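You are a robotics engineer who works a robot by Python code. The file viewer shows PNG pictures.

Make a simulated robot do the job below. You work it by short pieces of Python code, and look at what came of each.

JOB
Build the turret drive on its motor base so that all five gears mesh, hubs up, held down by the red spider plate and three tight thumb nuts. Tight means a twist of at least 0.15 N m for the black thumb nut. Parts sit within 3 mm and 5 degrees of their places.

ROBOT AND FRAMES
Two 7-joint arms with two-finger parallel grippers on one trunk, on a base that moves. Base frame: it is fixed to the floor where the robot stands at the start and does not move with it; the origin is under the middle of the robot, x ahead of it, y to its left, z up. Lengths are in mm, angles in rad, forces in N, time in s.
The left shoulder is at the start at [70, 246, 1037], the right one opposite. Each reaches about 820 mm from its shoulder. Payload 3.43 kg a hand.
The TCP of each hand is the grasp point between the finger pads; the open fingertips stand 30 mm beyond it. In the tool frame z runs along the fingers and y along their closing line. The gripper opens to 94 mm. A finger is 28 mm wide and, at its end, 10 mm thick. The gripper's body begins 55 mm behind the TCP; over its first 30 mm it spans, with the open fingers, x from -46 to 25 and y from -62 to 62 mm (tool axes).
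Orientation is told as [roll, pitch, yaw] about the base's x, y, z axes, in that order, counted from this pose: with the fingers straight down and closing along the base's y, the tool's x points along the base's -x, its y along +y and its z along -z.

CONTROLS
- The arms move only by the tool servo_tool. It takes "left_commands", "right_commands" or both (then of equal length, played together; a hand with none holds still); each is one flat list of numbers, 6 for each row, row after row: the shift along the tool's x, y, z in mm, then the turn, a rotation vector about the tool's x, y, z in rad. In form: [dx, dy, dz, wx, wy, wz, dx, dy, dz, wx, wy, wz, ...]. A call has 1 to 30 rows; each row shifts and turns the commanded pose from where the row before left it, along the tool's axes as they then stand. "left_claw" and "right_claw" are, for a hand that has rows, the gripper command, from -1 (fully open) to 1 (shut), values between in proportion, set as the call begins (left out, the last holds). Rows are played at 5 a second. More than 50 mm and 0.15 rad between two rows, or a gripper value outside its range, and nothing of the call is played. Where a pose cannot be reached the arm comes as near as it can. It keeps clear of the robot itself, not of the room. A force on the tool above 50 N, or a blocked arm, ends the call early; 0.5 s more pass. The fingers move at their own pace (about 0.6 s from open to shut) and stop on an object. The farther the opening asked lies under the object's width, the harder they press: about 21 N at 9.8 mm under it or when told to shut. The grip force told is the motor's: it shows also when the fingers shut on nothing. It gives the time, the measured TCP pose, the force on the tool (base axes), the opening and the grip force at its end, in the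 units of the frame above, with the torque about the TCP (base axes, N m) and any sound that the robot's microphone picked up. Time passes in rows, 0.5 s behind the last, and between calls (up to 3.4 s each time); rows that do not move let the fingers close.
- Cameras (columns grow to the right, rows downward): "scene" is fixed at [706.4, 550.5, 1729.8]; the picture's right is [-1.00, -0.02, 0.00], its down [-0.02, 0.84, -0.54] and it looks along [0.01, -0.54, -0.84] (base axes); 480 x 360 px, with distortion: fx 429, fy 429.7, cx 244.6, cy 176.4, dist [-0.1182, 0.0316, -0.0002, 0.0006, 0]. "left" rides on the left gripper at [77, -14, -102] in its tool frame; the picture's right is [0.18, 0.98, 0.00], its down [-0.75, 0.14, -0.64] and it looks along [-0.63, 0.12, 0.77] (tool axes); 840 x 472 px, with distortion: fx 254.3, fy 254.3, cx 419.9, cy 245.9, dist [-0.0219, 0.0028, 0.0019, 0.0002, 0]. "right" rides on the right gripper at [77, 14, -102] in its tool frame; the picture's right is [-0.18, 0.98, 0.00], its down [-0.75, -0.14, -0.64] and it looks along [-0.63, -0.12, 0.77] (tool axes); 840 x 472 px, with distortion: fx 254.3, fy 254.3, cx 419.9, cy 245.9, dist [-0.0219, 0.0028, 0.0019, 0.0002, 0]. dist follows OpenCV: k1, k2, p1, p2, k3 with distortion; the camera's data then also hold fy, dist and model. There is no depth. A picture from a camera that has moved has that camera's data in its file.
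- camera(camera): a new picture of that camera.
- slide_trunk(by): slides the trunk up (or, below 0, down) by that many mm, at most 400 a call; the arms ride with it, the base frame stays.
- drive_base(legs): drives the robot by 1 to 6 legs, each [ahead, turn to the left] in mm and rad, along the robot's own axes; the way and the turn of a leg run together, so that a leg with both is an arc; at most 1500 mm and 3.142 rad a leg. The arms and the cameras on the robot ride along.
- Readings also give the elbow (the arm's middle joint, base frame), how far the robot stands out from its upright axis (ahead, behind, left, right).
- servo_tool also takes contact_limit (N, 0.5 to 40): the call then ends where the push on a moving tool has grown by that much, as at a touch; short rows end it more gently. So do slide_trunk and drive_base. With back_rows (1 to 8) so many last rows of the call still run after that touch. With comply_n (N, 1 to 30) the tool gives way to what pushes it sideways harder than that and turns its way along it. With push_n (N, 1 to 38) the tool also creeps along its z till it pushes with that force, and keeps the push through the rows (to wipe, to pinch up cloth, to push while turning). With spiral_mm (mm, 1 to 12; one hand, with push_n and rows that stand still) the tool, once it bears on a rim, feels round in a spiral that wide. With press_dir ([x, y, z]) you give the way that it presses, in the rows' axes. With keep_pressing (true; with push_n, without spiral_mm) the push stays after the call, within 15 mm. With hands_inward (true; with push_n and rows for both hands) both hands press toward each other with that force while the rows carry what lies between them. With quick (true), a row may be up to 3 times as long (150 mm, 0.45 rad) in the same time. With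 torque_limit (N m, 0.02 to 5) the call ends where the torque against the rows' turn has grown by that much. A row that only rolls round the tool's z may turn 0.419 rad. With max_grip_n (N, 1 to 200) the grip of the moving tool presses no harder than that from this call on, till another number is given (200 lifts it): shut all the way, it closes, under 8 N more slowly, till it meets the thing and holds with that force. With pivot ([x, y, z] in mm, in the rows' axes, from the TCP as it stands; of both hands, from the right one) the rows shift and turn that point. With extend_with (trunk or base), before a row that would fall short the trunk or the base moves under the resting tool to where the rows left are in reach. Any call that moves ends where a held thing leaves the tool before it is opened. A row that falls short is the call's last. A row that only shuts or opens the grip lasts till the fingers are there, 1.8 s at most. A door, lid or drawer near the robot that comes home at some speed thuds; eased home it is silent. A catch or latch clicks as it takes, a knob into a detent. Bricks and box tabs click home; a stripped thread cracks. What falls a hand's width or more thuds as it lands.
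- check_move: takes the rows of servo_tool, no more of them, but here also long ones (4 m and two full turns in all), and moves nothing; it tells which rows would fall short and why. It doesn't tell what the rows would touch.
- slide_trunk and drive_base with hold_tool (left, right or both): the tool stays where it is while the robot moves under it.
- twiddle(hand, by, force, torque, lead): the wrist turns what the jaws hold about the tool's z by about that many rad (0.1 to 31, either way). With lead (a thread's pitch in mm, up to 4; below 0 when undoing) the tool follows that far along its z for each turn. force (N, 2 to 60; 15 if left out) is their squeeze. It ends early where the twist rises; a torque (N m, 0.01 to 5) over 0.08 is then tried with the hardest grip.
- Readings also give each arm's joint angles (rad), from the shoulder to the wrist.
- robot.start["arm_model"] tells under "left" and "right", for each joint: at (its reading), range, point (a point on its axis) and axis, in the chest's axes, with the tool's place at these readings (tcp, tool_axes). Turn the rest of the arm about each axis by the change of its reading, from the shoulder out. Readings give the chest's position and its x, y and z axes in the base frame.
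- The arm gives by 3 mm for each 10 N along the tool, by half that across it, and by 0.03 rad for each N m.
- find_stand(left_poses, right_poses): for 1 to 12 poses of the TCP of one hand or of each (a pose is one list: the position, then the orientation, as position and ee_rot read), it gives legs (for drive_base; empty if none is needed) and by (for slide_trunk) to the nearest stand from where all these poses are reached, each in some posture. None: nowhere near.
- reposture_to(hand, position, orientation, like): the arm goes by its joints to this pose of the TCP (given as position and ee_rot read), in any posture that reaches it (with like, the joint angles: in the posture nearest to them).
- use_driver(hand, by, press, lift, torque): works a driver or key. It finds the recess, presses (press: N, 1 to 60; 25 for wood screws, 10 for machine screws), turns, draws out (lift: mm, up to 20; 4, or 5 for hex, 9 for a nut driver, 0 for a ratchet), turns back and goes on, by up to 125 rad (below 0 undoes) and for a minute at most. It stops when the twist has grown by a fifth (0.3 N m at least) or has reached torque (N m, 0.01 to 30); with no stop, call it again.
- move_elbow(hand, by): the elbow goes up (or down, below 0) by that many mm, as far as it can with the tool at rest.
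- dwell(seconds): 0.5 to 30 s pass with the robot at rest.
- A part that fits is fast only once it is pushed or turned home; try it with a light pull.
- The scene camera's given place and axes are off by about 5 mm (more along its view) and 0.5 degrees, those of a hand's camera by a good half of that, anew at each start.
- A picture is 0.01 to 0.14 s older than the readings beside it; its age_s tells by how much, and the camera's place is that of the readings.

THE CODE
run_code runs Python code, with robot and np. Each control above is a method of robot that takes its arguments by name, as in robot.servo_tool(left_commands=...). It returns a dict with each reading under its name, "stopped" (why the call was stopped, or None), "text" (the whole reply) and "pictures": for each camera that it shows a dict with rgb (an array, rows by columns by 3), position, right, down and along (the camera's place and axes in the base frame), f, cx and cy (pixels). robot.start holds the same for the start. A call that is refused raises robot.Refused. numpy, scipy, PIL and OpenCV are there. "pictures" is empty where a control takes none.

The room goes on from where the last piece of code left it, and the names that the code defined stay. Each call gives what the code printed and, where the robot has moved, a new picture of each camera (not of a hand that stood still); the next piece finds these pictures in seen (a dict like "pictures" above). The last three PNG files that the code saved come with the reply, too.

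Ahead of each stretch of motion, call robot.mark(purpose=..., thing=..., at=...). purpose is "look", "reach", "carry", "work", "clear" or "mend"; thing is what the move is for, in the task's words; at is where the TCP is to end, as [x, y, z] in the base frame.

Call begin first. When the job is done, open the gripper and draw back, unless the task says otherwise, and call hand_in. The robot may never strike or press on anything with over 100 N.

Request:
begin()

```text
The code runs in /workdir/runs/start0.
time_s: 0.0
left_position: [448.7, 216.9, 1113.8]
left_ee_rot: [0.001, -0.002, 0.002]
left_contact_force: [0.2, 0.4, -0.1]
left_wrist_torque: [0.02, 0.01, 0.03]
left_width: 94.1
left_finger_force: 0.1
left_joint angles: [2.96, 0.454, 0.487, 1.677, 0.094, -1.836, 1.065]
left_elbow: [145.4, 359.2, 1294.6]
right_position: [408.1, -116.3, 1165.3]
right_ee_rot: [0.002, -0.001, 0.0]
right_contact_force: [0.1, 0.2, -0.2]
right_wrist_torque: [0.02, -0.03, 0.01]
right_width: 94.1
right_finger_force: 0.1
right_joint angles: [2.644, 0.532, 1.162, 1.587, 1.669, 2.227, -2.979]
right_elbow: [207.5, -370.1, 1261.7]
trunk travel left (down, up): [-617.0, 223.0]
robot x, y, heading: [2.4, -6.1, 0.004]
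stands out: [506.0, 272.0, 437.0, 446.0]
chest position: [-1.1, 0.3, 1037.2]
chest axes: [[1.0, 0.0, -0.0001], [0.0, 1.0, 0.0], [0.0001, 0.0, 1.0]]
at 0 s; pictures: scene, right, left
```

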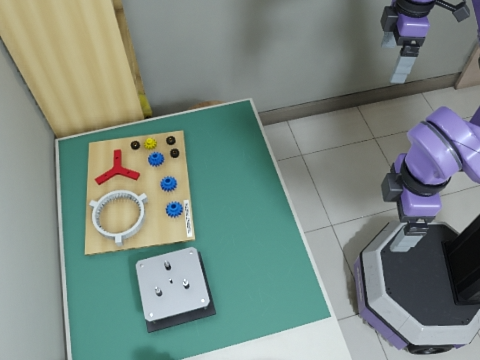

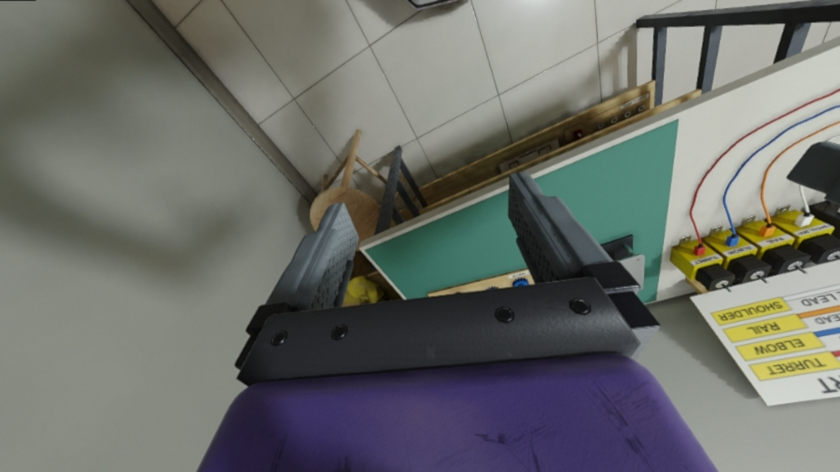

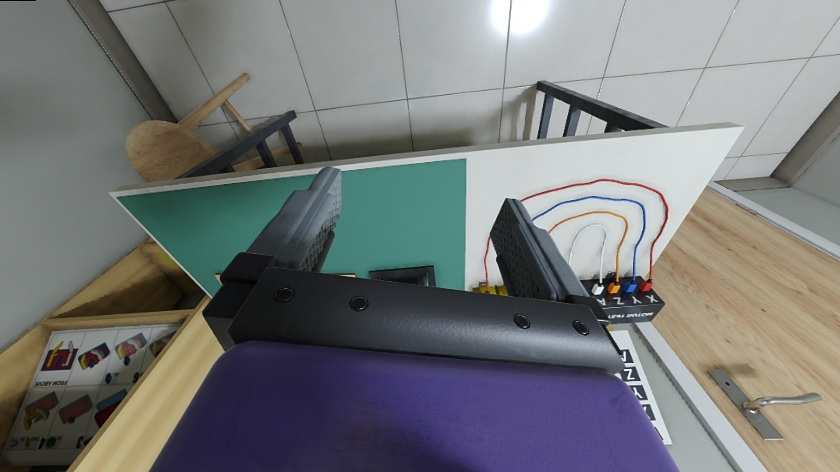

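```python
import cv2, json
from PIL import Image
s=robot.start
print(s.keys())
for k,v in s.items():
    if k not in('pictures','text'): print(k,v)
for n,p in s['pictures'].items():
    print(n,{k:v for k,v in p.items() if k!='rgb'})
im=s['pictures']['scene']['rgb']
Image.fromarray(im[110:350,60:250]).resize((190*5,240*5),Image.BICUBIC).save('a.png')
im=s['pictures']['left']['rgb']
Image.fromarray(im[300:472,0:200]).rotate(180).resize((200*5,172*5),Image.BICUBIC).save('b.png')
```

```text
dict_keys(['stopped', 'text', 'time_s', 'left_position', 'left_ee_rot', 'left_contact_force', 'left_wrist_torque', 'left_width', 'left_finger_force', 'left_joint angles', 'left_elbow', 'right_position', 'right_ee_rot', 'right_contact_force', 'right_wrist_torque', 'right_width', 'right_finger_force', 'right_joint angles', 'right_elbow', 'trunk travel left (down, up)', 'robot x, y, heading', 'stands out', 'chest position', 'chest axes', 'pictures', 'arm_model'])
stopped None
time_s 0.0
left_position [448.7, 216.9, 1113.8]
left_ee_rot [0.001, -0.002, 0.002]
left_contact_force [0.2, 0.4, -0.1]
left_wrist_torque [0.02, 0.01, 0.03]
left_width 94.1
left_finger_force 0.1
left_joint angles [2.96, 0.454, 0.487, 1.677, 0.094, -1.836, 1.065]
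left_elbow [145.4, 359.2, 1294.6]
right_position [408.1, -116.3, 1165.3]
right_ee_rot [0.002, -0.001, 0.0]
right_contact_force [0.1, 0.2, -0.2]
right_wrist_torque [0.02, -0.03, 0.01]
right_width 94.1
right_finger_force 0.1
right_joint angles [2.644, 0.532, 1.162, 1.587, 1.669, 2.227, -2.979]
right_elbow [207.5, -370.1, 1261.7]
trunk travel left (down, up) [-617.0, 223.0]
robot x, y, heading [2.4, -6.1, 0.004]
stands out [506.0, 272.0, 437.0, 446.0]
chest position [-1.1, 0.3, 1037.2]
chest axes [[1.0, 0.0, -0.0001], [0.0, 1.0, 0.0], [0.0001, 0.0, 1.0]]
arm_model {'left': {'at': [2.96008, 0.45326, 0.48764, 1.67779, 0.09407, -1.83609, 1.06535], 'range': [[-1.15192, 2.96706], [-0.40143, 2.56563], [-2.56563, 2.56563], [0.03491, 2.51327], [-2.86234, 2.86234], [-2.86234, 2.86234], [-3.00197, 3.00197]], 'point': [[69.9, 177.0, 0.1], [69.9, 246.3, 0.1], [84.0, 284.3, 76.9], [143.7, 360.5, 257.4], [245.9, 322.3, 278.0], [446.9, 216.4, 266.1], [446.9, 216.4, 211.1]], 'axis': [[0.0, -1.0, 0.0], [-0.9836, 0.0, 0.1804], [-0.1622, -0.4378, -0.8843], [0.391, 0.7943, -0.465], [-0.8835, 0.4656, 0.0524], [-0.758, -0.4202, 0.4989], [-0.0015, -0.0004, 1.0]], 'slides': [False, False, False, False, False, False, False], 'tcp': [447.1, 216.4, 76.1], 'tool_axes': [[-1.0, -0.0009, -0.0015], [-0.0009, 1.0, 0.0004], [0.0015, 0.0004, -1.0]]}, 'right': {'at': [2.64452, 0.53215, 1.16204, 1.58703, 1.66853, 2.22652, -2.97893], 'range': [[-1.15192, 2.96706], [-0.40143, 2.56563], [-2.56563, 2.56563], [0.03491, 2.51327], [-2.86234, 2.86234], [-2.86234, 2.86234], [-3.00197, 3.00197]], 'point': [[69.9, -177.1, 0.1], [69.9, -246.3, 0.1], [105.6, -290.4, 65.9], [205.8, -369.8, 225.9], [278.7, -298.9, 270.7], [407.1, -117.3, 317.8], [407.1, -117.2, 262.8]], 'axis': [[0.0, -1.0, 0.0], [0.879, 0.0, -0.4768], [0.4109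, -0.5074, 0.7574], [-0.7104, 0.3425, 0.6148], [0.5646, 0.7989, 0.2074], [-0.1397, 0.8547, -0.5], [0.0004, 0.0002, -1.0]], 'slides': [False, False, False, False, False, False, False], 'tcp': [407.2, -117.2, 127.8], 'tool_axes': [[-1.0, 0.0003, -0.0004], [0.0003, 1.0, 0.0002], [0.0004, 0.0002, -1.0]]}}
scene {'position': array([ 706.4,  550.5, 1729.8]), 'right': array([-0.9998, -0.0192,  0.    ]), 'down': array([-0.0161,  0.8396, -0.5429]), 'along': array([ 0.0104, -0.5428, -0.8398]), 'f': 429.0, 'cx': 244.6, 'cy': 176.4, 'fy': 429.7, 'dist': array([-0.1182,  0.0316, -0.0002,  0.0006,  0.    ]), 'model': 'radial', 'age_s': 0.054}
right {'position': array([ 329.9, -103.7, 1266.2]), 'right': array([1.851e-01, 9.827e-01, 7.000e-04]), 'down': array([ 0.7537, -0.1424,  0.6417]), 'along': array([ 0.6306, -0.1183, -0.767 ]), 'f': 254.3, 'cx': 419.9, 'cy': 245.9, 'fy': 254.3, 'dist': array([-0.0219,  0.0028,  0.0019,  0.0002,  0.    ]), 'model': 'radial', 'age_s': 0.044}
left {'position': array([ 371.2,  202.4, 1215.1]), 'right': array([-1.854e-01,  9.826e-01, -1.000e-04]), 'down': array([0.753 , 0.1422, 0.6424]), 'along': array([ 0.6313,  0.119 , -0.7664]), 'f': 254.3, 'cx': 419.9, 'cy': 245.9, 'fy': 254.3, 'dist': array([-0.0219,  0.0028,  0.0019,  0.0002,  0.    ]), 'model': 'radial', 'age_s': 0.05}
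at 0 s; pictures: a.png, b.png
```

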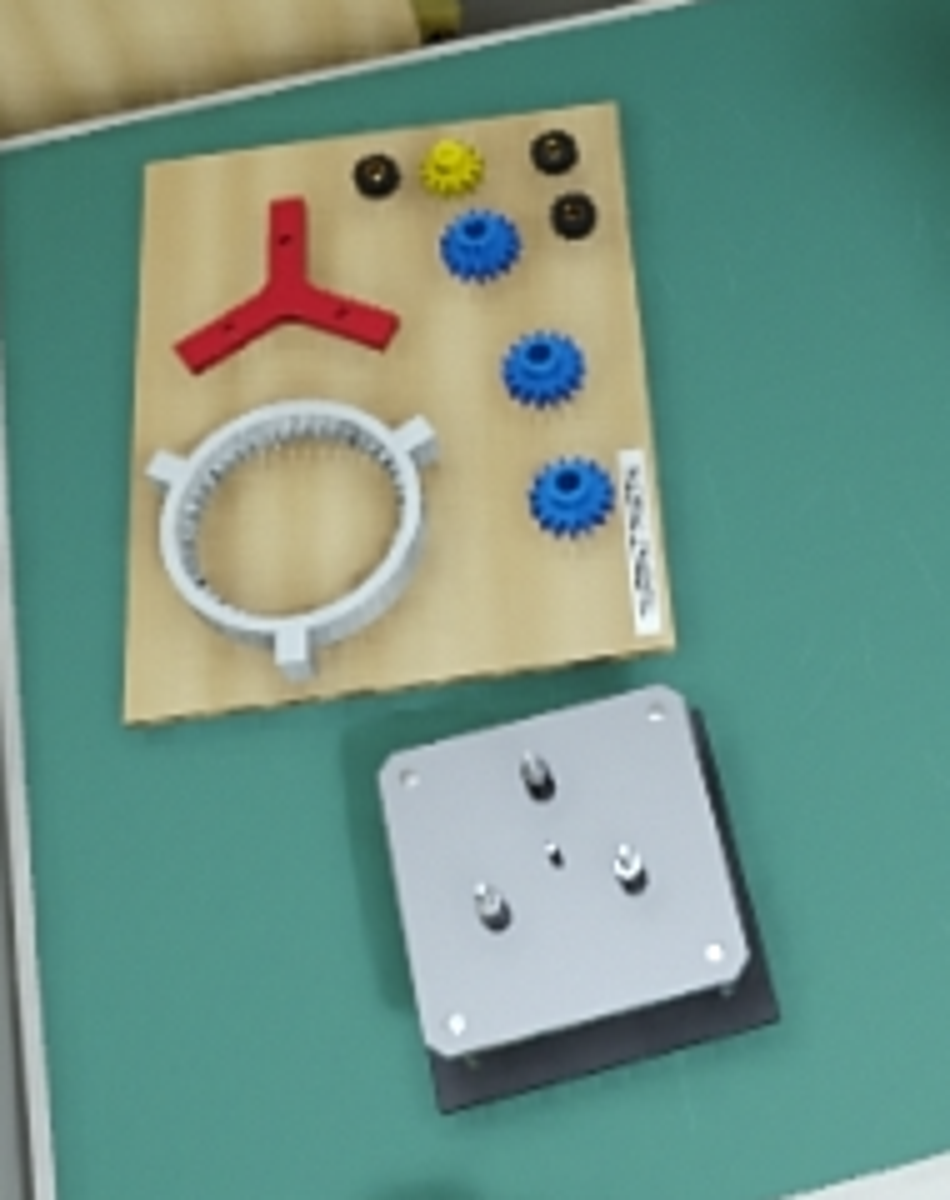

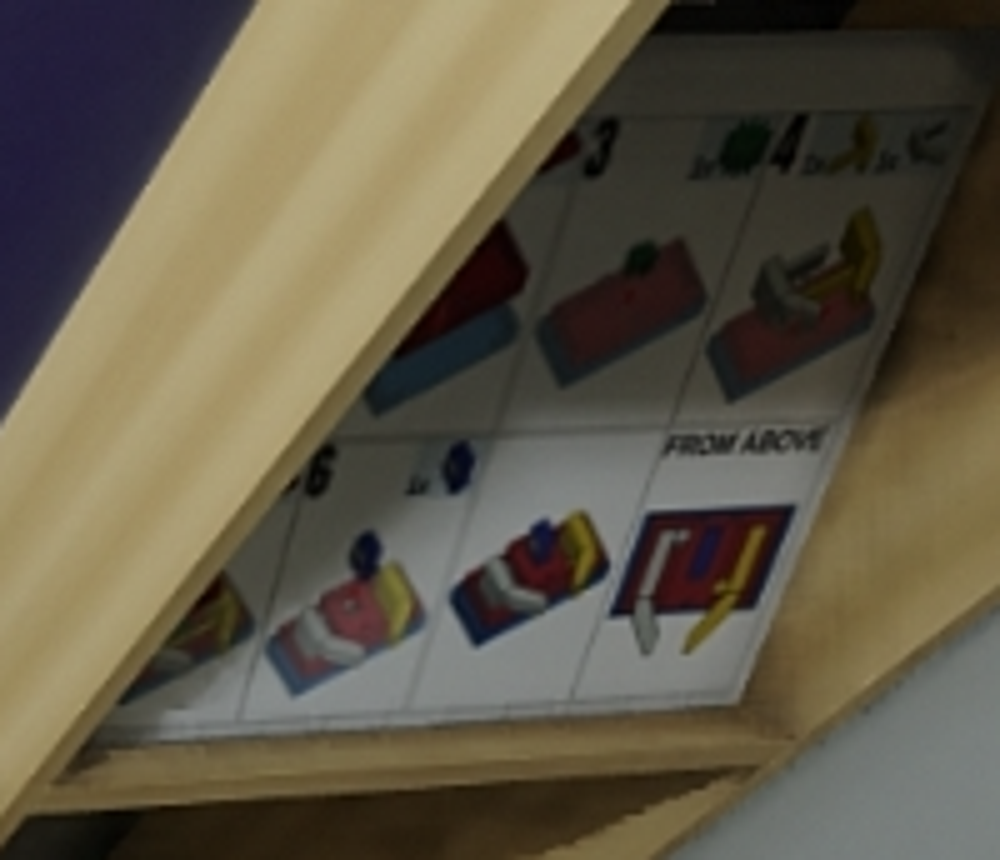

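```python
from scipy.spatial.transform import Rotation as Rot
from scipy.optimize import least_squares
np.set_printoptions(precision=2,suppress=True,linewidth=160)
def Kd(p): return np.array([[p['f'],0,p['cx']],[0,p.get('fy',p['f']),p['cy']],[0,0,1.]]),np.array(p['dist'],float)
def CR(p): return np.stack([p['right'],p['down'],p['along']],1)
def ray(p,uv):
    K,d=Kd(p)
    x=cv2.undistortPointsIter(np.array(uv,float).reshape(-1,1,2),K,d,None,None,(cv2.TERM_CRITERIA_COUNT|cv2.TERM_CRITERIA_EPS,50,1e-10)).reshape(-1,2)
    v=np.c_[x,np.ones(len(x))]@CR(p).T
    v/=np.linalg.norm(v,axis=1)[:,None]
    return v if np.ndim(uv)>1 else v[0]
def onz(p,uv,z):
    v=ray(p,uv);o=np.array(p['position'])
    t=(z-o[2])/v[...,2]
    return o+v*np.array(t)[...,None]
def proj(p,P):
    P=np.array(P,float);sh=P.shape[:-1]
    c=(P.reshape(-1,3)-p['position'])@CR(p)
    x=c[:,0]/c[:,2];y=c[:,1]/c[:,2];k1,k2,p1,p2,k3=p['dist']
    r2=x*x+y*y;f=1+k1*r2+k2*r2**2+k3*r2**3
    xd=x*f+2*p1*x*y+p2*(r2+2*x*x);yd=y*f+p1*(r2+2*y*y)+2*p2*x*y
    return np.stack([p['f']*xd+p['cx'],p.get('fy',p['f'])*yd+p['cy']],-1).reshape(*sh,2)
def tri(obs):
    A=np.zeros((3,3));b=np.zeros(3)
    for p,uv in obs:
        v=ray(p,uv);M=np.eye(3)-np.outer(v,v);A+=M;b+=M@p['position']
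    X=np.linalg.solve(A,b)
    return X,[np.round(proj(p,X)-uv,1) for p,uv in obs]
P0=s['pictures'];S0,L0,R0=P0['scene'],P0['left'],P0['right']
print(tri([(S0,(251,98.5)),(L0,(110,193)),(R0,(360,244))]))
print(tri([(S0,(331,317)),(L0,(466,158)),(R0,(678,120))]))
def crop(p,x0,y0,x1,y1,k,name):
    Image.fromarray(p['rgb'][y0:y1,x0:x1]).resize(((x1-x0)*k,(y1-y0)*k),Image.BICUBIC).save(name)
crop(R0,400,200,700,320,4,'a.png');crop(L0,200,240,500,310,4,'b.png')
```

```text
(array([ 698.82, -328.63,  788.56]), [array([1.9, 1.2]), array([ 4.3, -0.3]), array([-2.2,  3.4])])
(array([517.84, 308.75, 798.44]), [array([3., 1.]), array([0. , 3.2]), array([-3.7,  0.9])])
at 0 s; pictures: a.png, b.png
```

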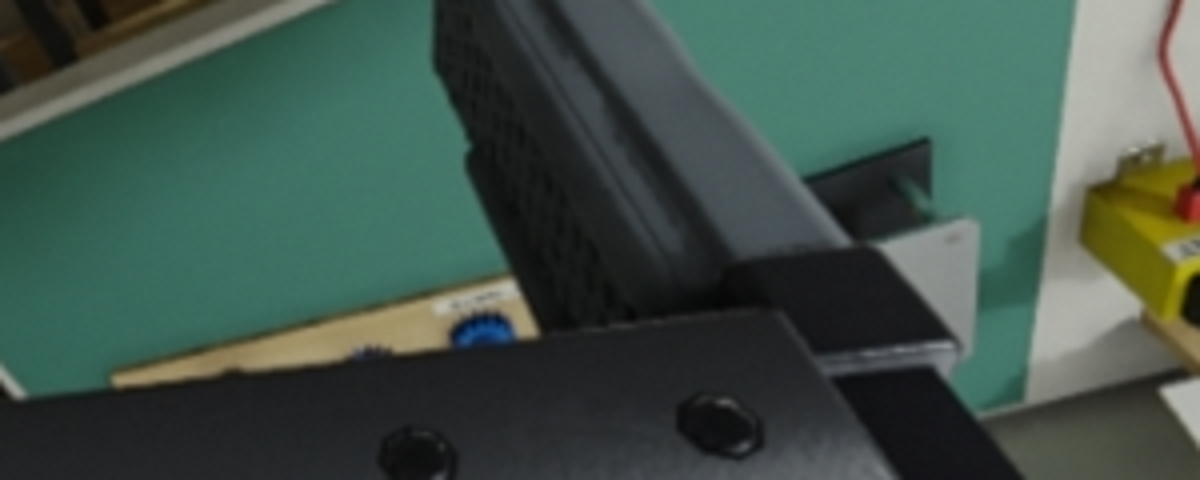

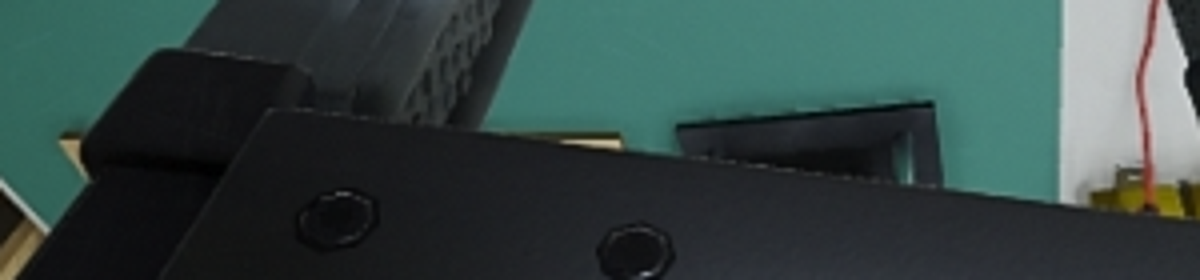

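```python
def sc(x,y): return (60+(x+.5)/5-.5,110+(y+.5)/5-.5)
def rc(x,y): return (400+(x+.5)/4-.5,200+(y+.5)/4-.5)
def lc(x,y): return (200+(x+.5)/4-.5,240+(y+.5)/4-.5)
print('tray c1',tri([(S0,sc(617,101)),(L0,lc(60,138)),(R0,rc(112,377))]))
print('tray c2',tri([(S0,sc(675,647)),(L0,lc(621,137))]))
print('base low',tri([(S0,sc(778,1018)),(L0,lc(933,105)),(R0,rc(930,143))]))
print('base screw',tri([(S0,sc(714,951)),(R0,rc(953,237))]))
for n,(x,y,z) in dict(t1=(617,101,798),t2=(675,647,798),t3=(124,722,798),t4=(147,163,798),nut1=(377,174,808),nut2=(555,150,808),nut3=(573,215,808),sun=(452,168,808),p1=(481,247,808),p2=(544,369,808),p3=(572,497,808),spider=(287,295,803),sp1=(287,200,803),sp2=(184,357,803),sp3=(392,332,803),ring=(290,515,818),lug1=(425,422,818),lug2=(152,460,818),lug3=(292,662,818),shaft=(556,860,850),pin1=(541,790,850),pin2=(632,882,850),pin3=(495,918,850),s1=(408,777,850),s2=(656,712,850),s3=(714,951,850),s4=(457,1022,850)).items():
    print(n,onz(S0,sc(x,y),z))
for uv in [(251,98.5),(55,139),(331,317),(352,359),(68,359)]: print(onz(S0,uv,793))
print(onz(L0,(742,125),793))
```

```text
tray c1 (array([ 887.28, -191.5 ,  805.51]), [array([1.3, 1.6]), array([1. , 1.5]), array([-1.8,  0.7])])
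tray c2 (array([832.6 , 129.11, 795.58]), [array([0.3, 1.2]), array([-1.2,  0.4])])
base low (array([768.63, 307.77, 804.56]), [array([2.6, 1.9]), array([0.2, 2.3]), array([-3.1,  0.5])])
base screw (array([793.29, 296.02, 861.65]), [array([2.2, 2. ]), array([-2. ,  2.2])])
t1 [ 892.96 -203.16  798.  ]
t2 [833.21 127.09 798.  ]
t3 [1091.83  173.18  798.  ]
t4 [1151.95 -156.24  798.  ]
nut1 [1017.08 -142.74  808.  ]
nut2 [ 921.49 -160.47  808.  ]
nut3 [ 906.78 -117.05  808.  ]
sun [ 976.43 -147.38  808.  ]
p1 [953.48 -95.43 808.  ]
p2 [911.09 -20.42 808.  ]
p3 [888.85  52.9  808.  ]
spider [1054.16  -66.46  803.  ]
sp1 [1065.61 -128.25  803.  ]
sp2 [1101.75  -26.95  803.  ]
sp3 [994.38 -44.44 803.  ]
ring [1023.88   71.52  818.  ]
lug1 [964.91  17.87 818.  ]
lug2 [1099.21   42.74  818.  ]
lug3 [1009.44  148.68  818.  ]
shaft [869.28 251.   850.  ]
pin1 [879.1  219.77 850.  ]
pin2 [835.96 259.73 850.  ]
pin3 [892.47 277.1  850.  ]
s1 [938.15 215.58 850.  ]
s2 [832.08 182.17 850.  ]
s3 [799.22 288.49 850.  ]
s4 [903.14 321.47 850.  ]
[ 704.35 -329.25  793.  ]
[1256.63 -170.34  793.  ]
[523.04 305.26 793.  ]
[485.47 393.48 793.  ]
[1081.6  409.7  793. ]
[377.06 722.09 793.  ]
at 0 s; pictures: none, as the robot has not moved
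```

```python
H=0.30
nv=np.array([np.cos(H),np.sin(H),0]);tv=np.array([-np.sin(H),np.cos(H),0])
def nt(P): return np.array([P@nv,P@tv,P[2]])
for uv in [(293,112),(540,83),(247,75)]: print('legL',nt(onz(L0,uv,0)))
for uv in [(399,148),(640,20),(358,131),(655,82),(420,190)]: print('legR',nt(onz(R0,uv,0)))
for uv in [(355,262),(357,315),(400,350)]: print('base',onz(S0,uv,60),onz(S0,uv,150))
for uv in [(445,245),(452,300)]: print('col',onz(S0,uv,250),onz(S0,uv,300))
print(onz(R0,(418,9),50))
poses=[[869,251,890,0,0,0.3],[1024,71,830,0,0,0.3],[1054,-66,830,0,0,0.3],[1017,-143,830,0,0,0.3],[921,-160,830,0,0,.3]]
print(robot.find_stand(right_poses=poses))
crop(S0,330,0,480,360,4,'a.png')
Image.fromarray(R0['rgb']).rotate(180).resize((1680,944),Image.BICUBIC).save('b.png')
Image.fromarray(L0['rgb']).rotate(180).resize((1680,944),Image.BICUBIC).save('c.png')
```

```text
legL [ 604.81 -495.61    0.  ]
legL [615.63 555.32   0.  ]
legL [ 449.96 -623.67    0.  ]
legR [ 616.68 -487.72    0.  ]
legR [621.19 569.24   0.  ]
legR [ 456.45 -618.06    0.  ]
legR [879.42 629.77   0.  ]
legR [ 867.56 -503.2     0.  ]
base [ 260.93 -115.2    60.  ] [284.94 -79.32 150.  ]
base [276.7  105.31  60.  ] [299.86 129.31 150.  ]
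base [125.74 239.26  60.  ] [157.04 256.03 150.  ]
col [ -46.27 -109.13  250.  ] [-20.84 -86.84 300.  ]
col [-25.71 104.69 250.  ] [ -0.97 119.76 300.  ]
[250.93 -95.06  50.  ]
{'stopped': None, 'text': 'legs: [[0.0, 0.166], [456.2, 0.0], [0.0, 0.096]]\nby: 0.0', 'legs': [[0.0, 0.166], [456.2, 0.0], [0.0, 0.096]], 'by': 0.0, 'pictures': {}}
at 0 s; pictures: scene, a.png, b.png, c.png
```

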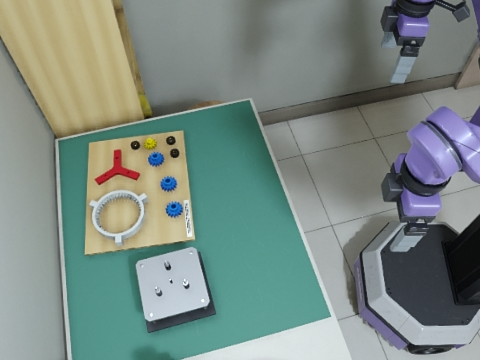

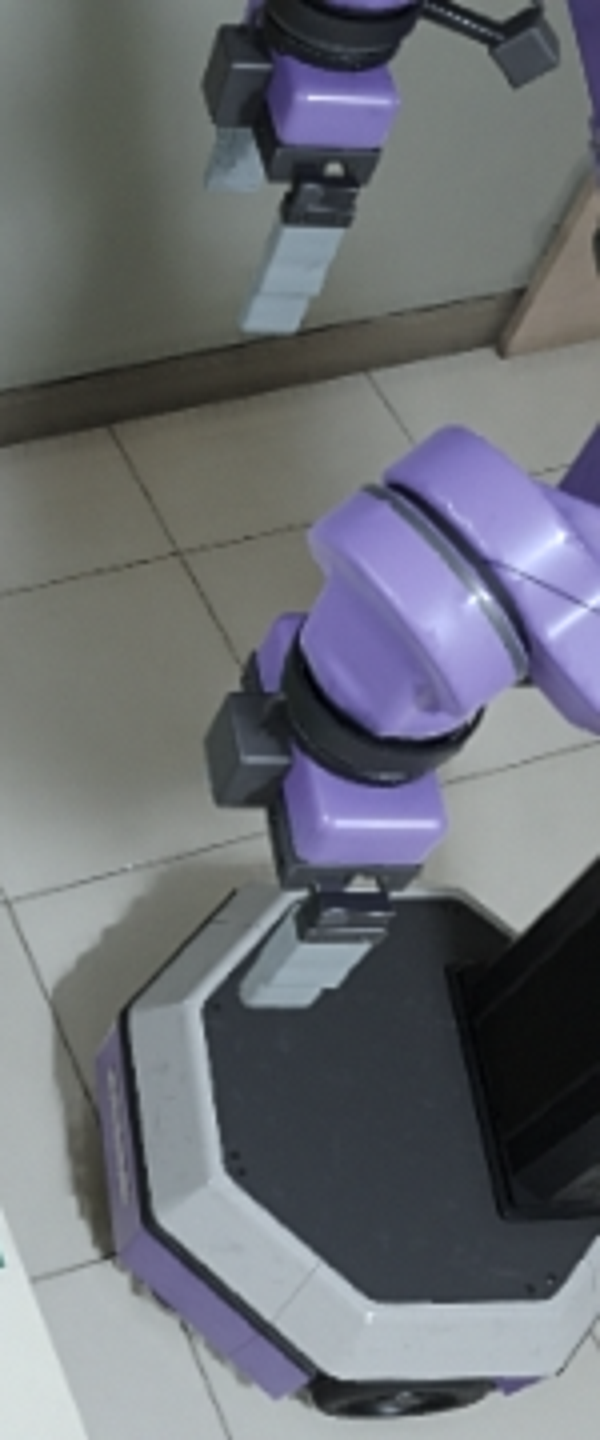

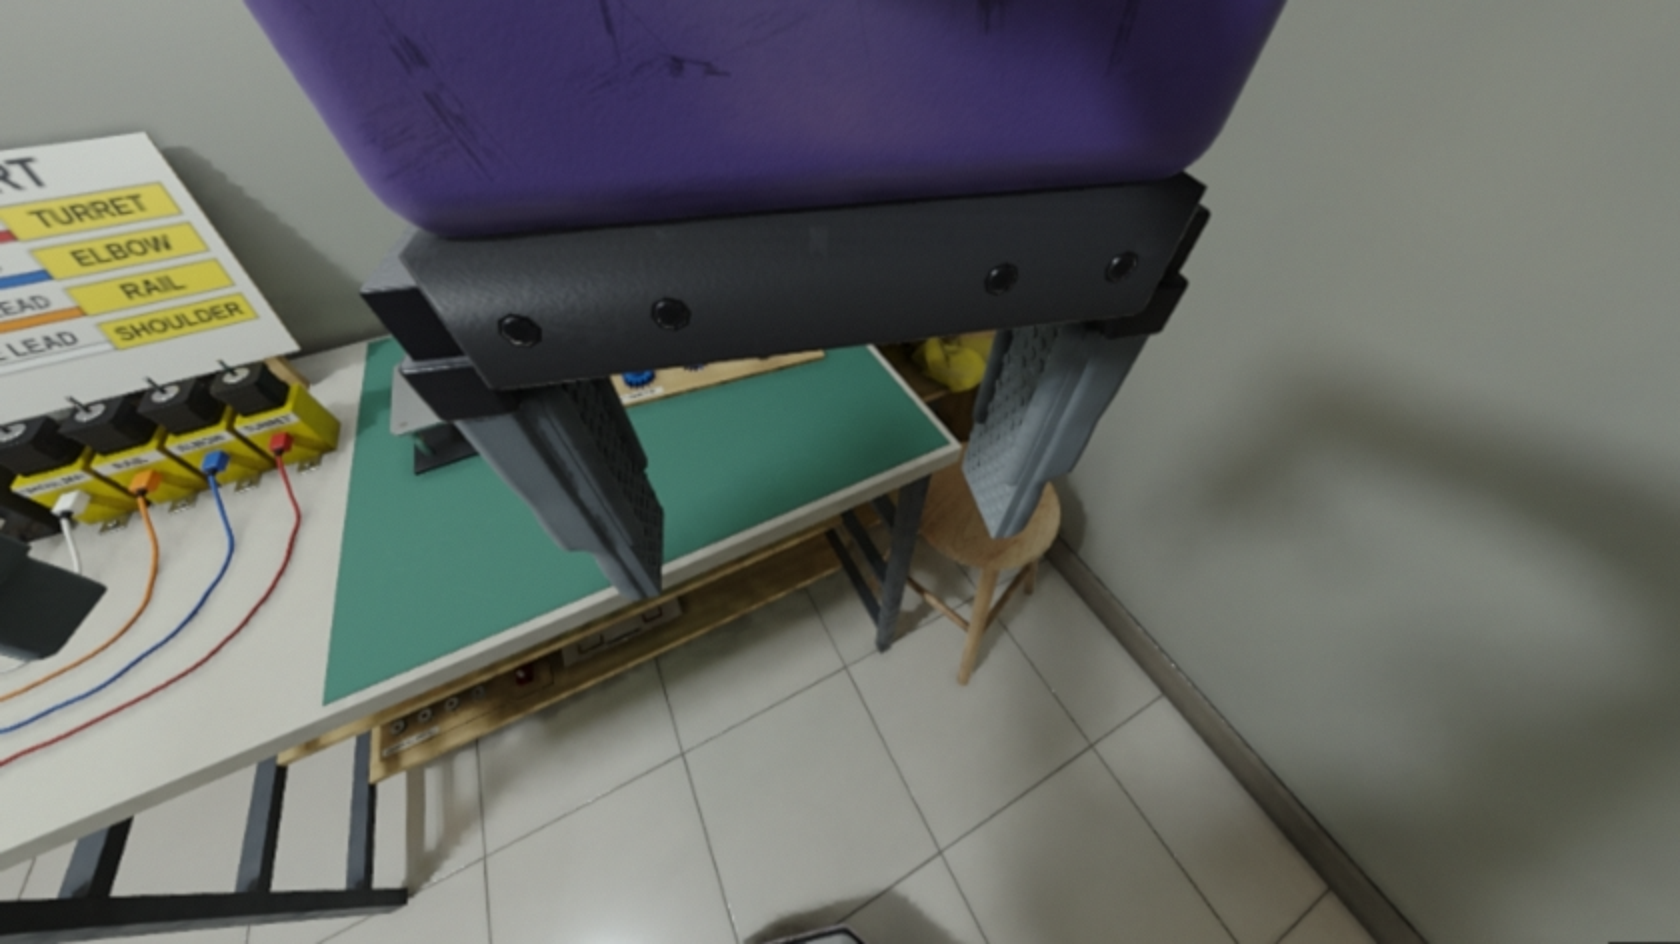

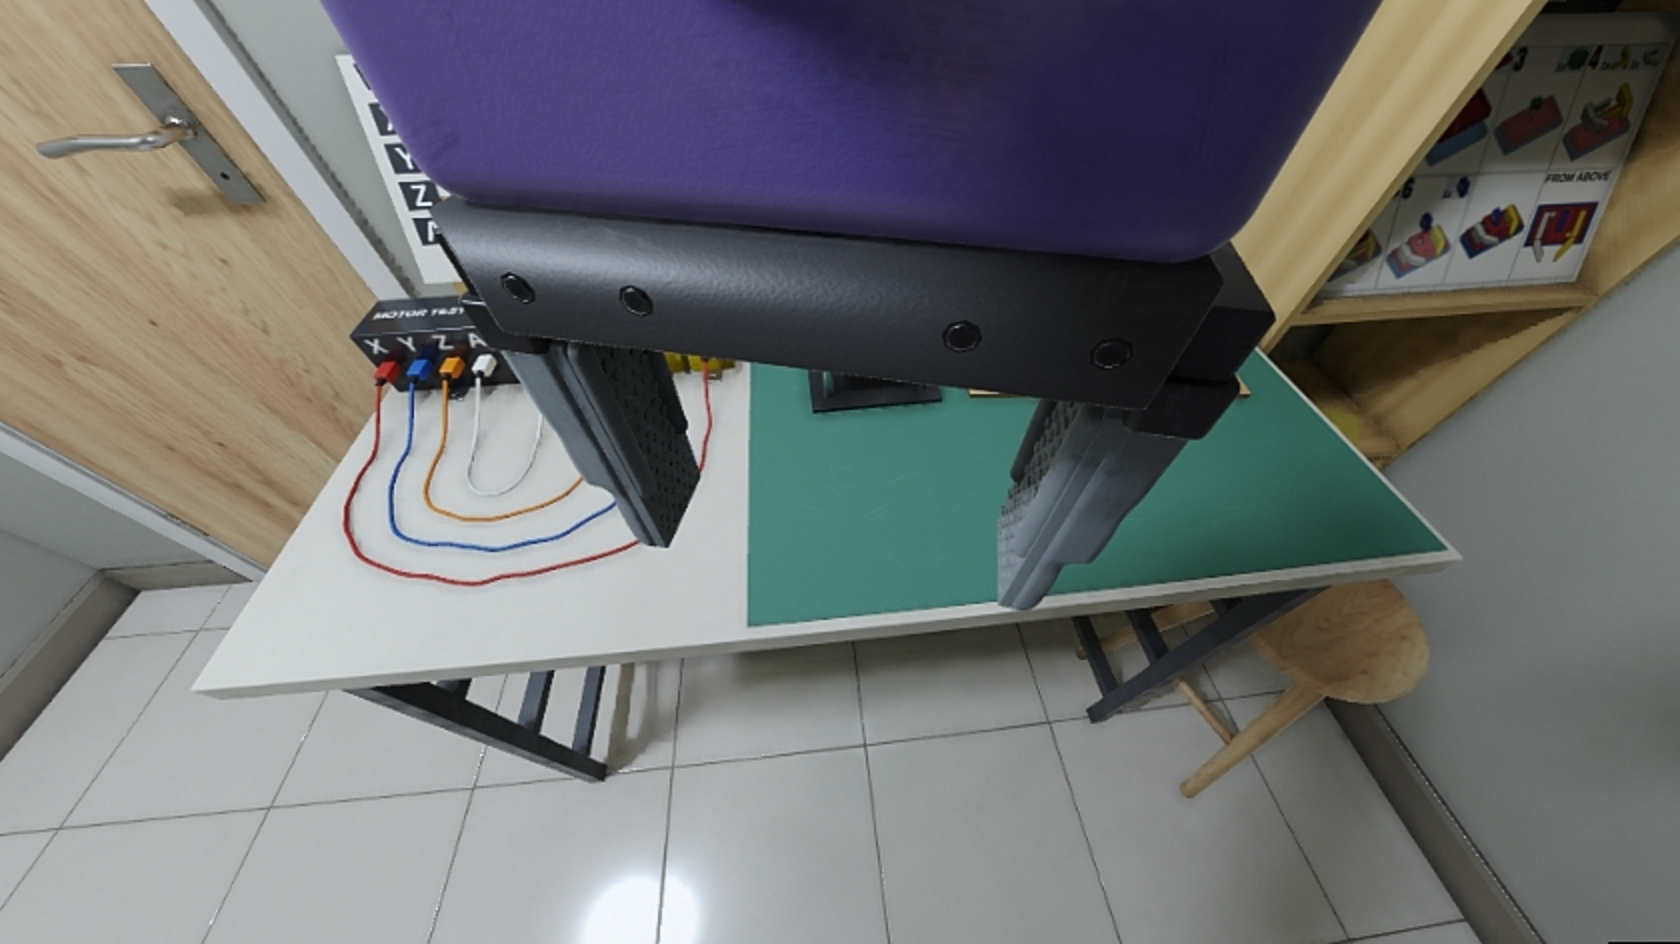

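```python
AM=s['arm_model']
def fk(h,q):
    m=AM[h];R=np.eye(3);t=np.zeros(3);pts=[]
    for i in range(7):
        p=np.array(m['point'][i]);a=np.array(m['axis'][i]);a=a/np.linalg.norm(a)
        pts.append(R@p+t)
        Ri=Rot.from_rotvec(a*(q[i]-m['at'][i])).as_matrix();ti=p-Ri@p
        t=R@ti+t;R=R@Ri
    return R@np.array(m['tcp'])+t,R@np.array(m['tool_axes']).T,pts
D0=np.diag([-1.,1,-1])
def Rof(e): return Rot.from_euler('xyz',e).as_matrix()@D0
def eof(R): return Rot.from_matrix(R@D0).as_euler('xyz')
def ik(h,P,R,q0,w=0.5):
    rg=np.array(AM[h]['range'])
    def f(q):
        p,r,pts=fk(h,q)
        return np.r_[p-P,300*Rot.from_matrix(r@R.T).as_rotvec(),w*(q-q0)[:3]*3]
    lo,hi=rg[:,0].copy(),rg[:,1].copy();lo[6]=-9;hi[6]=9
    r=least_squares(f,np.clip(q0,lo+1e-3,hi-1e-3),bounds=(lo,hi))
    return r.x,np.linalg.norm(r.fun[:6])
N0,T0=420,-40
pts=dict(base=(904,-18,900),ring=(999,-236,835),spider=(987,-377,830),sun=(888,-431,840),nut=(832,-427,835),p3=(865,-213,840))
for q0 in ([2.2,0.53,1.16,1.2,1.67,2.2,-2.98],[2.2,0.53,1.16,1.2,-0.3,-2.2,0]):
    for n,p in pts.items():
        P=np.array([p[0]-N0,p[1]-T0,p[2]-1037.])
        q,e=ik('right',P,Rof([0,0,0]),np.array(q0));print(n,q,round(e,2),fk('right',q)[2][3])
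q,e=ik('right',np.array(AM['right']['tcp']),Rof([0,0,0]),np.array([2.64,0.53,1.16,1.59,-0.3,-2.2,0]));print(q,e)
```

```text
base [ 2.05  0.17  1.16  1.51  1.62  1.57 -2.43] 0.0 [ 332.62 -269.38  123.19]
ring [ 1.94  0.57  0.98  1.43  1.52  1.5  -2.88] 0.0 [ 314.85 -382.45   78.64]
spider [ 1.99  0.87  0.92  1.46  1.43  1.54 -3.14] 0.0 [ 263.3  -453.41   66.5 ]
sun [ 2.1   1.32  0.95  1.85  1.13  1.73 -3.18] 0.01 [ 160.93 -520.7    33.62]
nut [ 2.08  1.53  1.02  2.08  0.99  1.84 -3.18] 0.01 [ 110.77 -534.42    5.03]
p3 [ 2.1   0.8   0.96  2.03  1.4   1.46 -2.5 ] 0.0 [ 266.58 -437.91   96.59]
base [ 2.05  0.17  1.16  1.51 -0.6  -1.57  1.63] 0.0 [ 332.62 -269.41  123.19]
ring [ 1.94  0.57  0.98  1.43 -0.75 -1.5   1.14] 0.0 [ 314.83 -382.48   78.64]
spider [ 1.99  0.87  0.92  1.46 -0.81 -1.54  0.9 ] 0.0 [ 263.27 -453.44   66.49]
sun [ 2.1   1.32  0.95  1.85 -0.95 -1.73  1.02] 0.01 [ 160.9  -520.72   33.59]
nut [ 2.08  1.53  1.02  2.08 -0.99 -1.84  1.13] 0.01 [ 110.74 -534.42    5.  ]
p3 [ 2.1   0.8   0.96  2.03 -0.9  -1.46  1.49] 0.0 [ 266.56 -437.95   96.55]
[ 2.64  0.53  1.16  1.59  0.11 -2.23  1.75] 3.5269601629976826e-05
at 0 s; pictures: none, as the robot has not moved
```

```python
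def vline(obs):
    A=[];b=[]
    for p,uv in obs:
        v=ray(p,uv)[:2];n=np.array([-v[1],v[0]]);n/=np.linalg.norm(n);A.append(n);b.append(n@p['position'][:2])
    return np.r_[np.linalg.lstsq(np.array(A),np.array(b),rcond=None)[0],0]
print('bookcase edge',nt(vline([(S0,(113,2)),(S0,(144,116)),(L0,(208,308)),(L0,(92,470))])))
print('right wall',nt(onz(R0,(258,122),0)),nt(onz(R0,(160,8),0)))
robot.mark(purpose='reach',thing='yellow sun gear (drive up to the table)',at=[828,119,1165])
r=robot.drive_base(legs=[[100,0.3],[320,0]])
print(r['text'])
```

```text
bookcase edge [ 888.41 -517.28    0.  ]
right wall [  201.61 -1004.9      0.  ] [ -251.97 -1003.43     0.  ]
time_s: 3.5
left_position: [771.0, 449.0, 1112.6]
left_ee_rot: [-0.001, 0.0, 0.302]
left_contact_force: [-0.6, -0.2, -0.2]
left_wrist_torque: [0.0, 0.02, 0.01]
left_width: 94.1
left_finger_force: 0.0
left_joint angles: [2.962, 0.452, 0.487, 1.679, 0.094, -1.836, 1.065]
left_elbow: [435.8, 496.1, 1295.1]
right_position: [832.0, 119.0, 1164.7]
right_ee_rot: [0.0, 0.001, 0.3]
right_contact_force: [0.3, -0.2, 1.2]
right_wrist_torque: [0.04, 0.01, -0.01]
right_width: 94.1
right_finger_force: 0.1
right_joint angles: [2.644, 0.532, 1.162, 1.588, 1.669, 2.225, -2.978]
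right_elbow: [710.2, -179.9, 1264.8]
trunk travel left (down, up): [-617.0, 223.0]
robot x, y, heading: [406.3, 109.9, 0.301]
stands out: [507.0, 272.0, 436.0, 446.0]
chest position: [407.9, 111.1, 1038.3]
chest axes: [[0.9551, 0.2962, -0.0012], [-0.2962, 0.9551, 0.0], [0.0011, 0.0004, 1.0]]
at 4 s; pictures: scene, right, left
```

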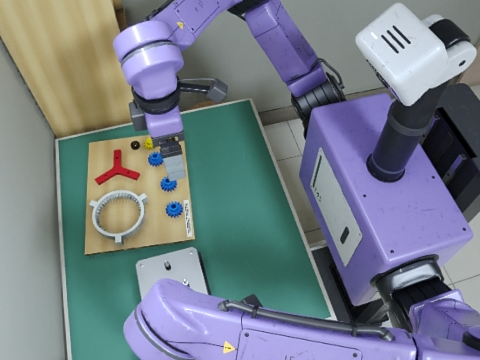

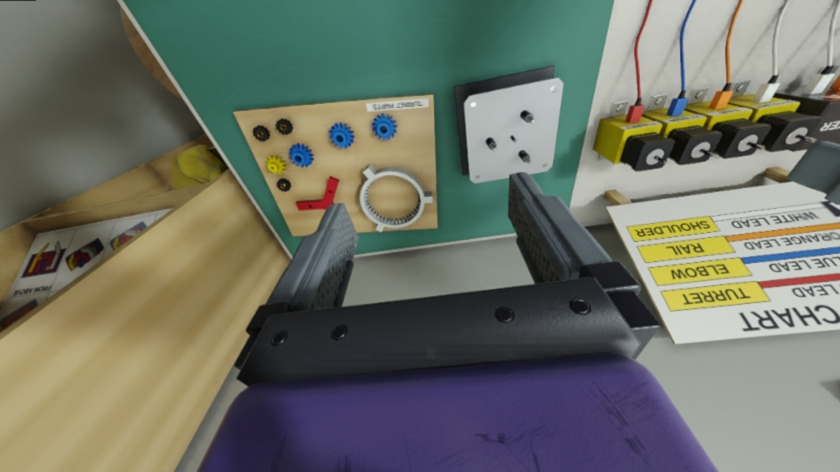

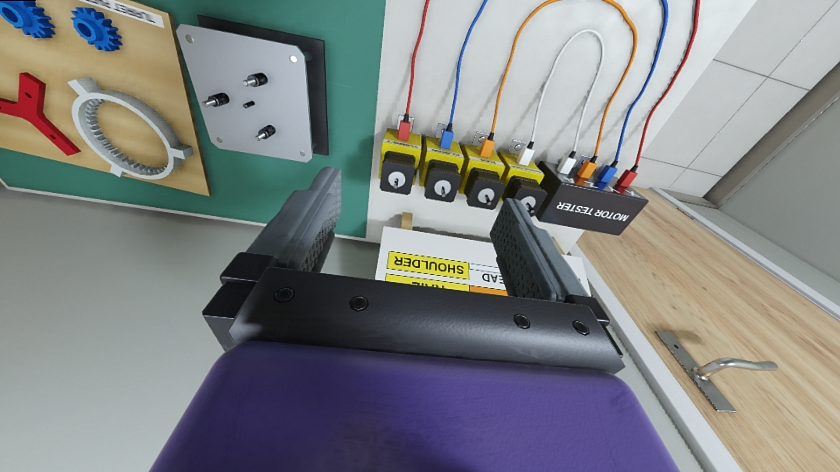

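```python
def snap(c,n=4):
    ps=[]
    for i in range(n):
        rr=robot.camera(camera=c);ps.append(rr['pictures'][c])
    p=dict(ps[-1]);p['rgb']=np.mean([q['rgb'].astype(float) for q in ps],0).round().astype(np.uint8)
    p['rd']={k:v for k,v in rr.items() if k!='pictures'}
    return p
L1=snap('left');R1=snap('right');S1=snap('scene')
print(L1['rd'])
print({k:v for k,v in R1.items() if k not in('rgb','rd')})
print({k:v for k,v in L1.items() if k not in('rgb','rd')})
def crop(p,x0,y0,x1,y1,k,name,pts=None,gam=1):
    a=p['rgb'][y0:y1,x0:x1]
    a=(255*(a/255.)**gam).astype(np.uint8)
    a=cv2.resize(a,None,fx=k,fy=k,interpolation=cv2.INTER_LANCZOS4)
    if pts is not None:
        for u,v in np.array(pts).reshape(-1,2):
            cv2.circle(a,(int(round((u+.5-x0)*k-.5)),int(round((v+.5-y0)*k-.5))),1,(255,0,255),-1)
    Image.fromarray(a).save(name)
    return lambda x,y:(x0+(x+.5)/k-.5,y0+(y+.5)/k-.5)
fa=crop(L1,170,10,330,170,7,'a.png');fb=crop(R1,445,60,575,190,8,'b.png');fc=crop(R1,230,90,445,240,6,'c.png')
```

```text
{'stopped': None, 'text': 'taken', 'taken': ''}
{'position': array([ 754.1,  109.4, 1267. ]), 'right': array([-0.12,  0.99, -0.  ]), 'down': array([0.76, 0.09, 0.64]), 'along': array([ 0.64,  0.07, -0.77]), 'f': 254.3, 'cx': 419.9, 'cy': 245.9, 'fy': 254.3, 'dist': array([-0.02,  0.  ,  0.  ,  0.  ,  0.  ]), 'model': 'radial', 'age_s': 0.037}
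{'position': array([ 701.4,  413.8, 1214.7]), 'right': array([-0.47,  0.88,  0.  ]), 'down': array([0.68, 0.36, 0.64]), 'along': array([ 0.57,  0.3 , -0.77]), 'f': 254.3, 'cx': 419.9, 'cy': 245.9, 'fy': 254.3, 'dist': array([-0.02,  0.  ,  0.  ,  0.  ,  0.  ]), 'model': 'radial', 'age_s': 0.043}
at 4 s; pictures: a.png, b.png, c.png
```

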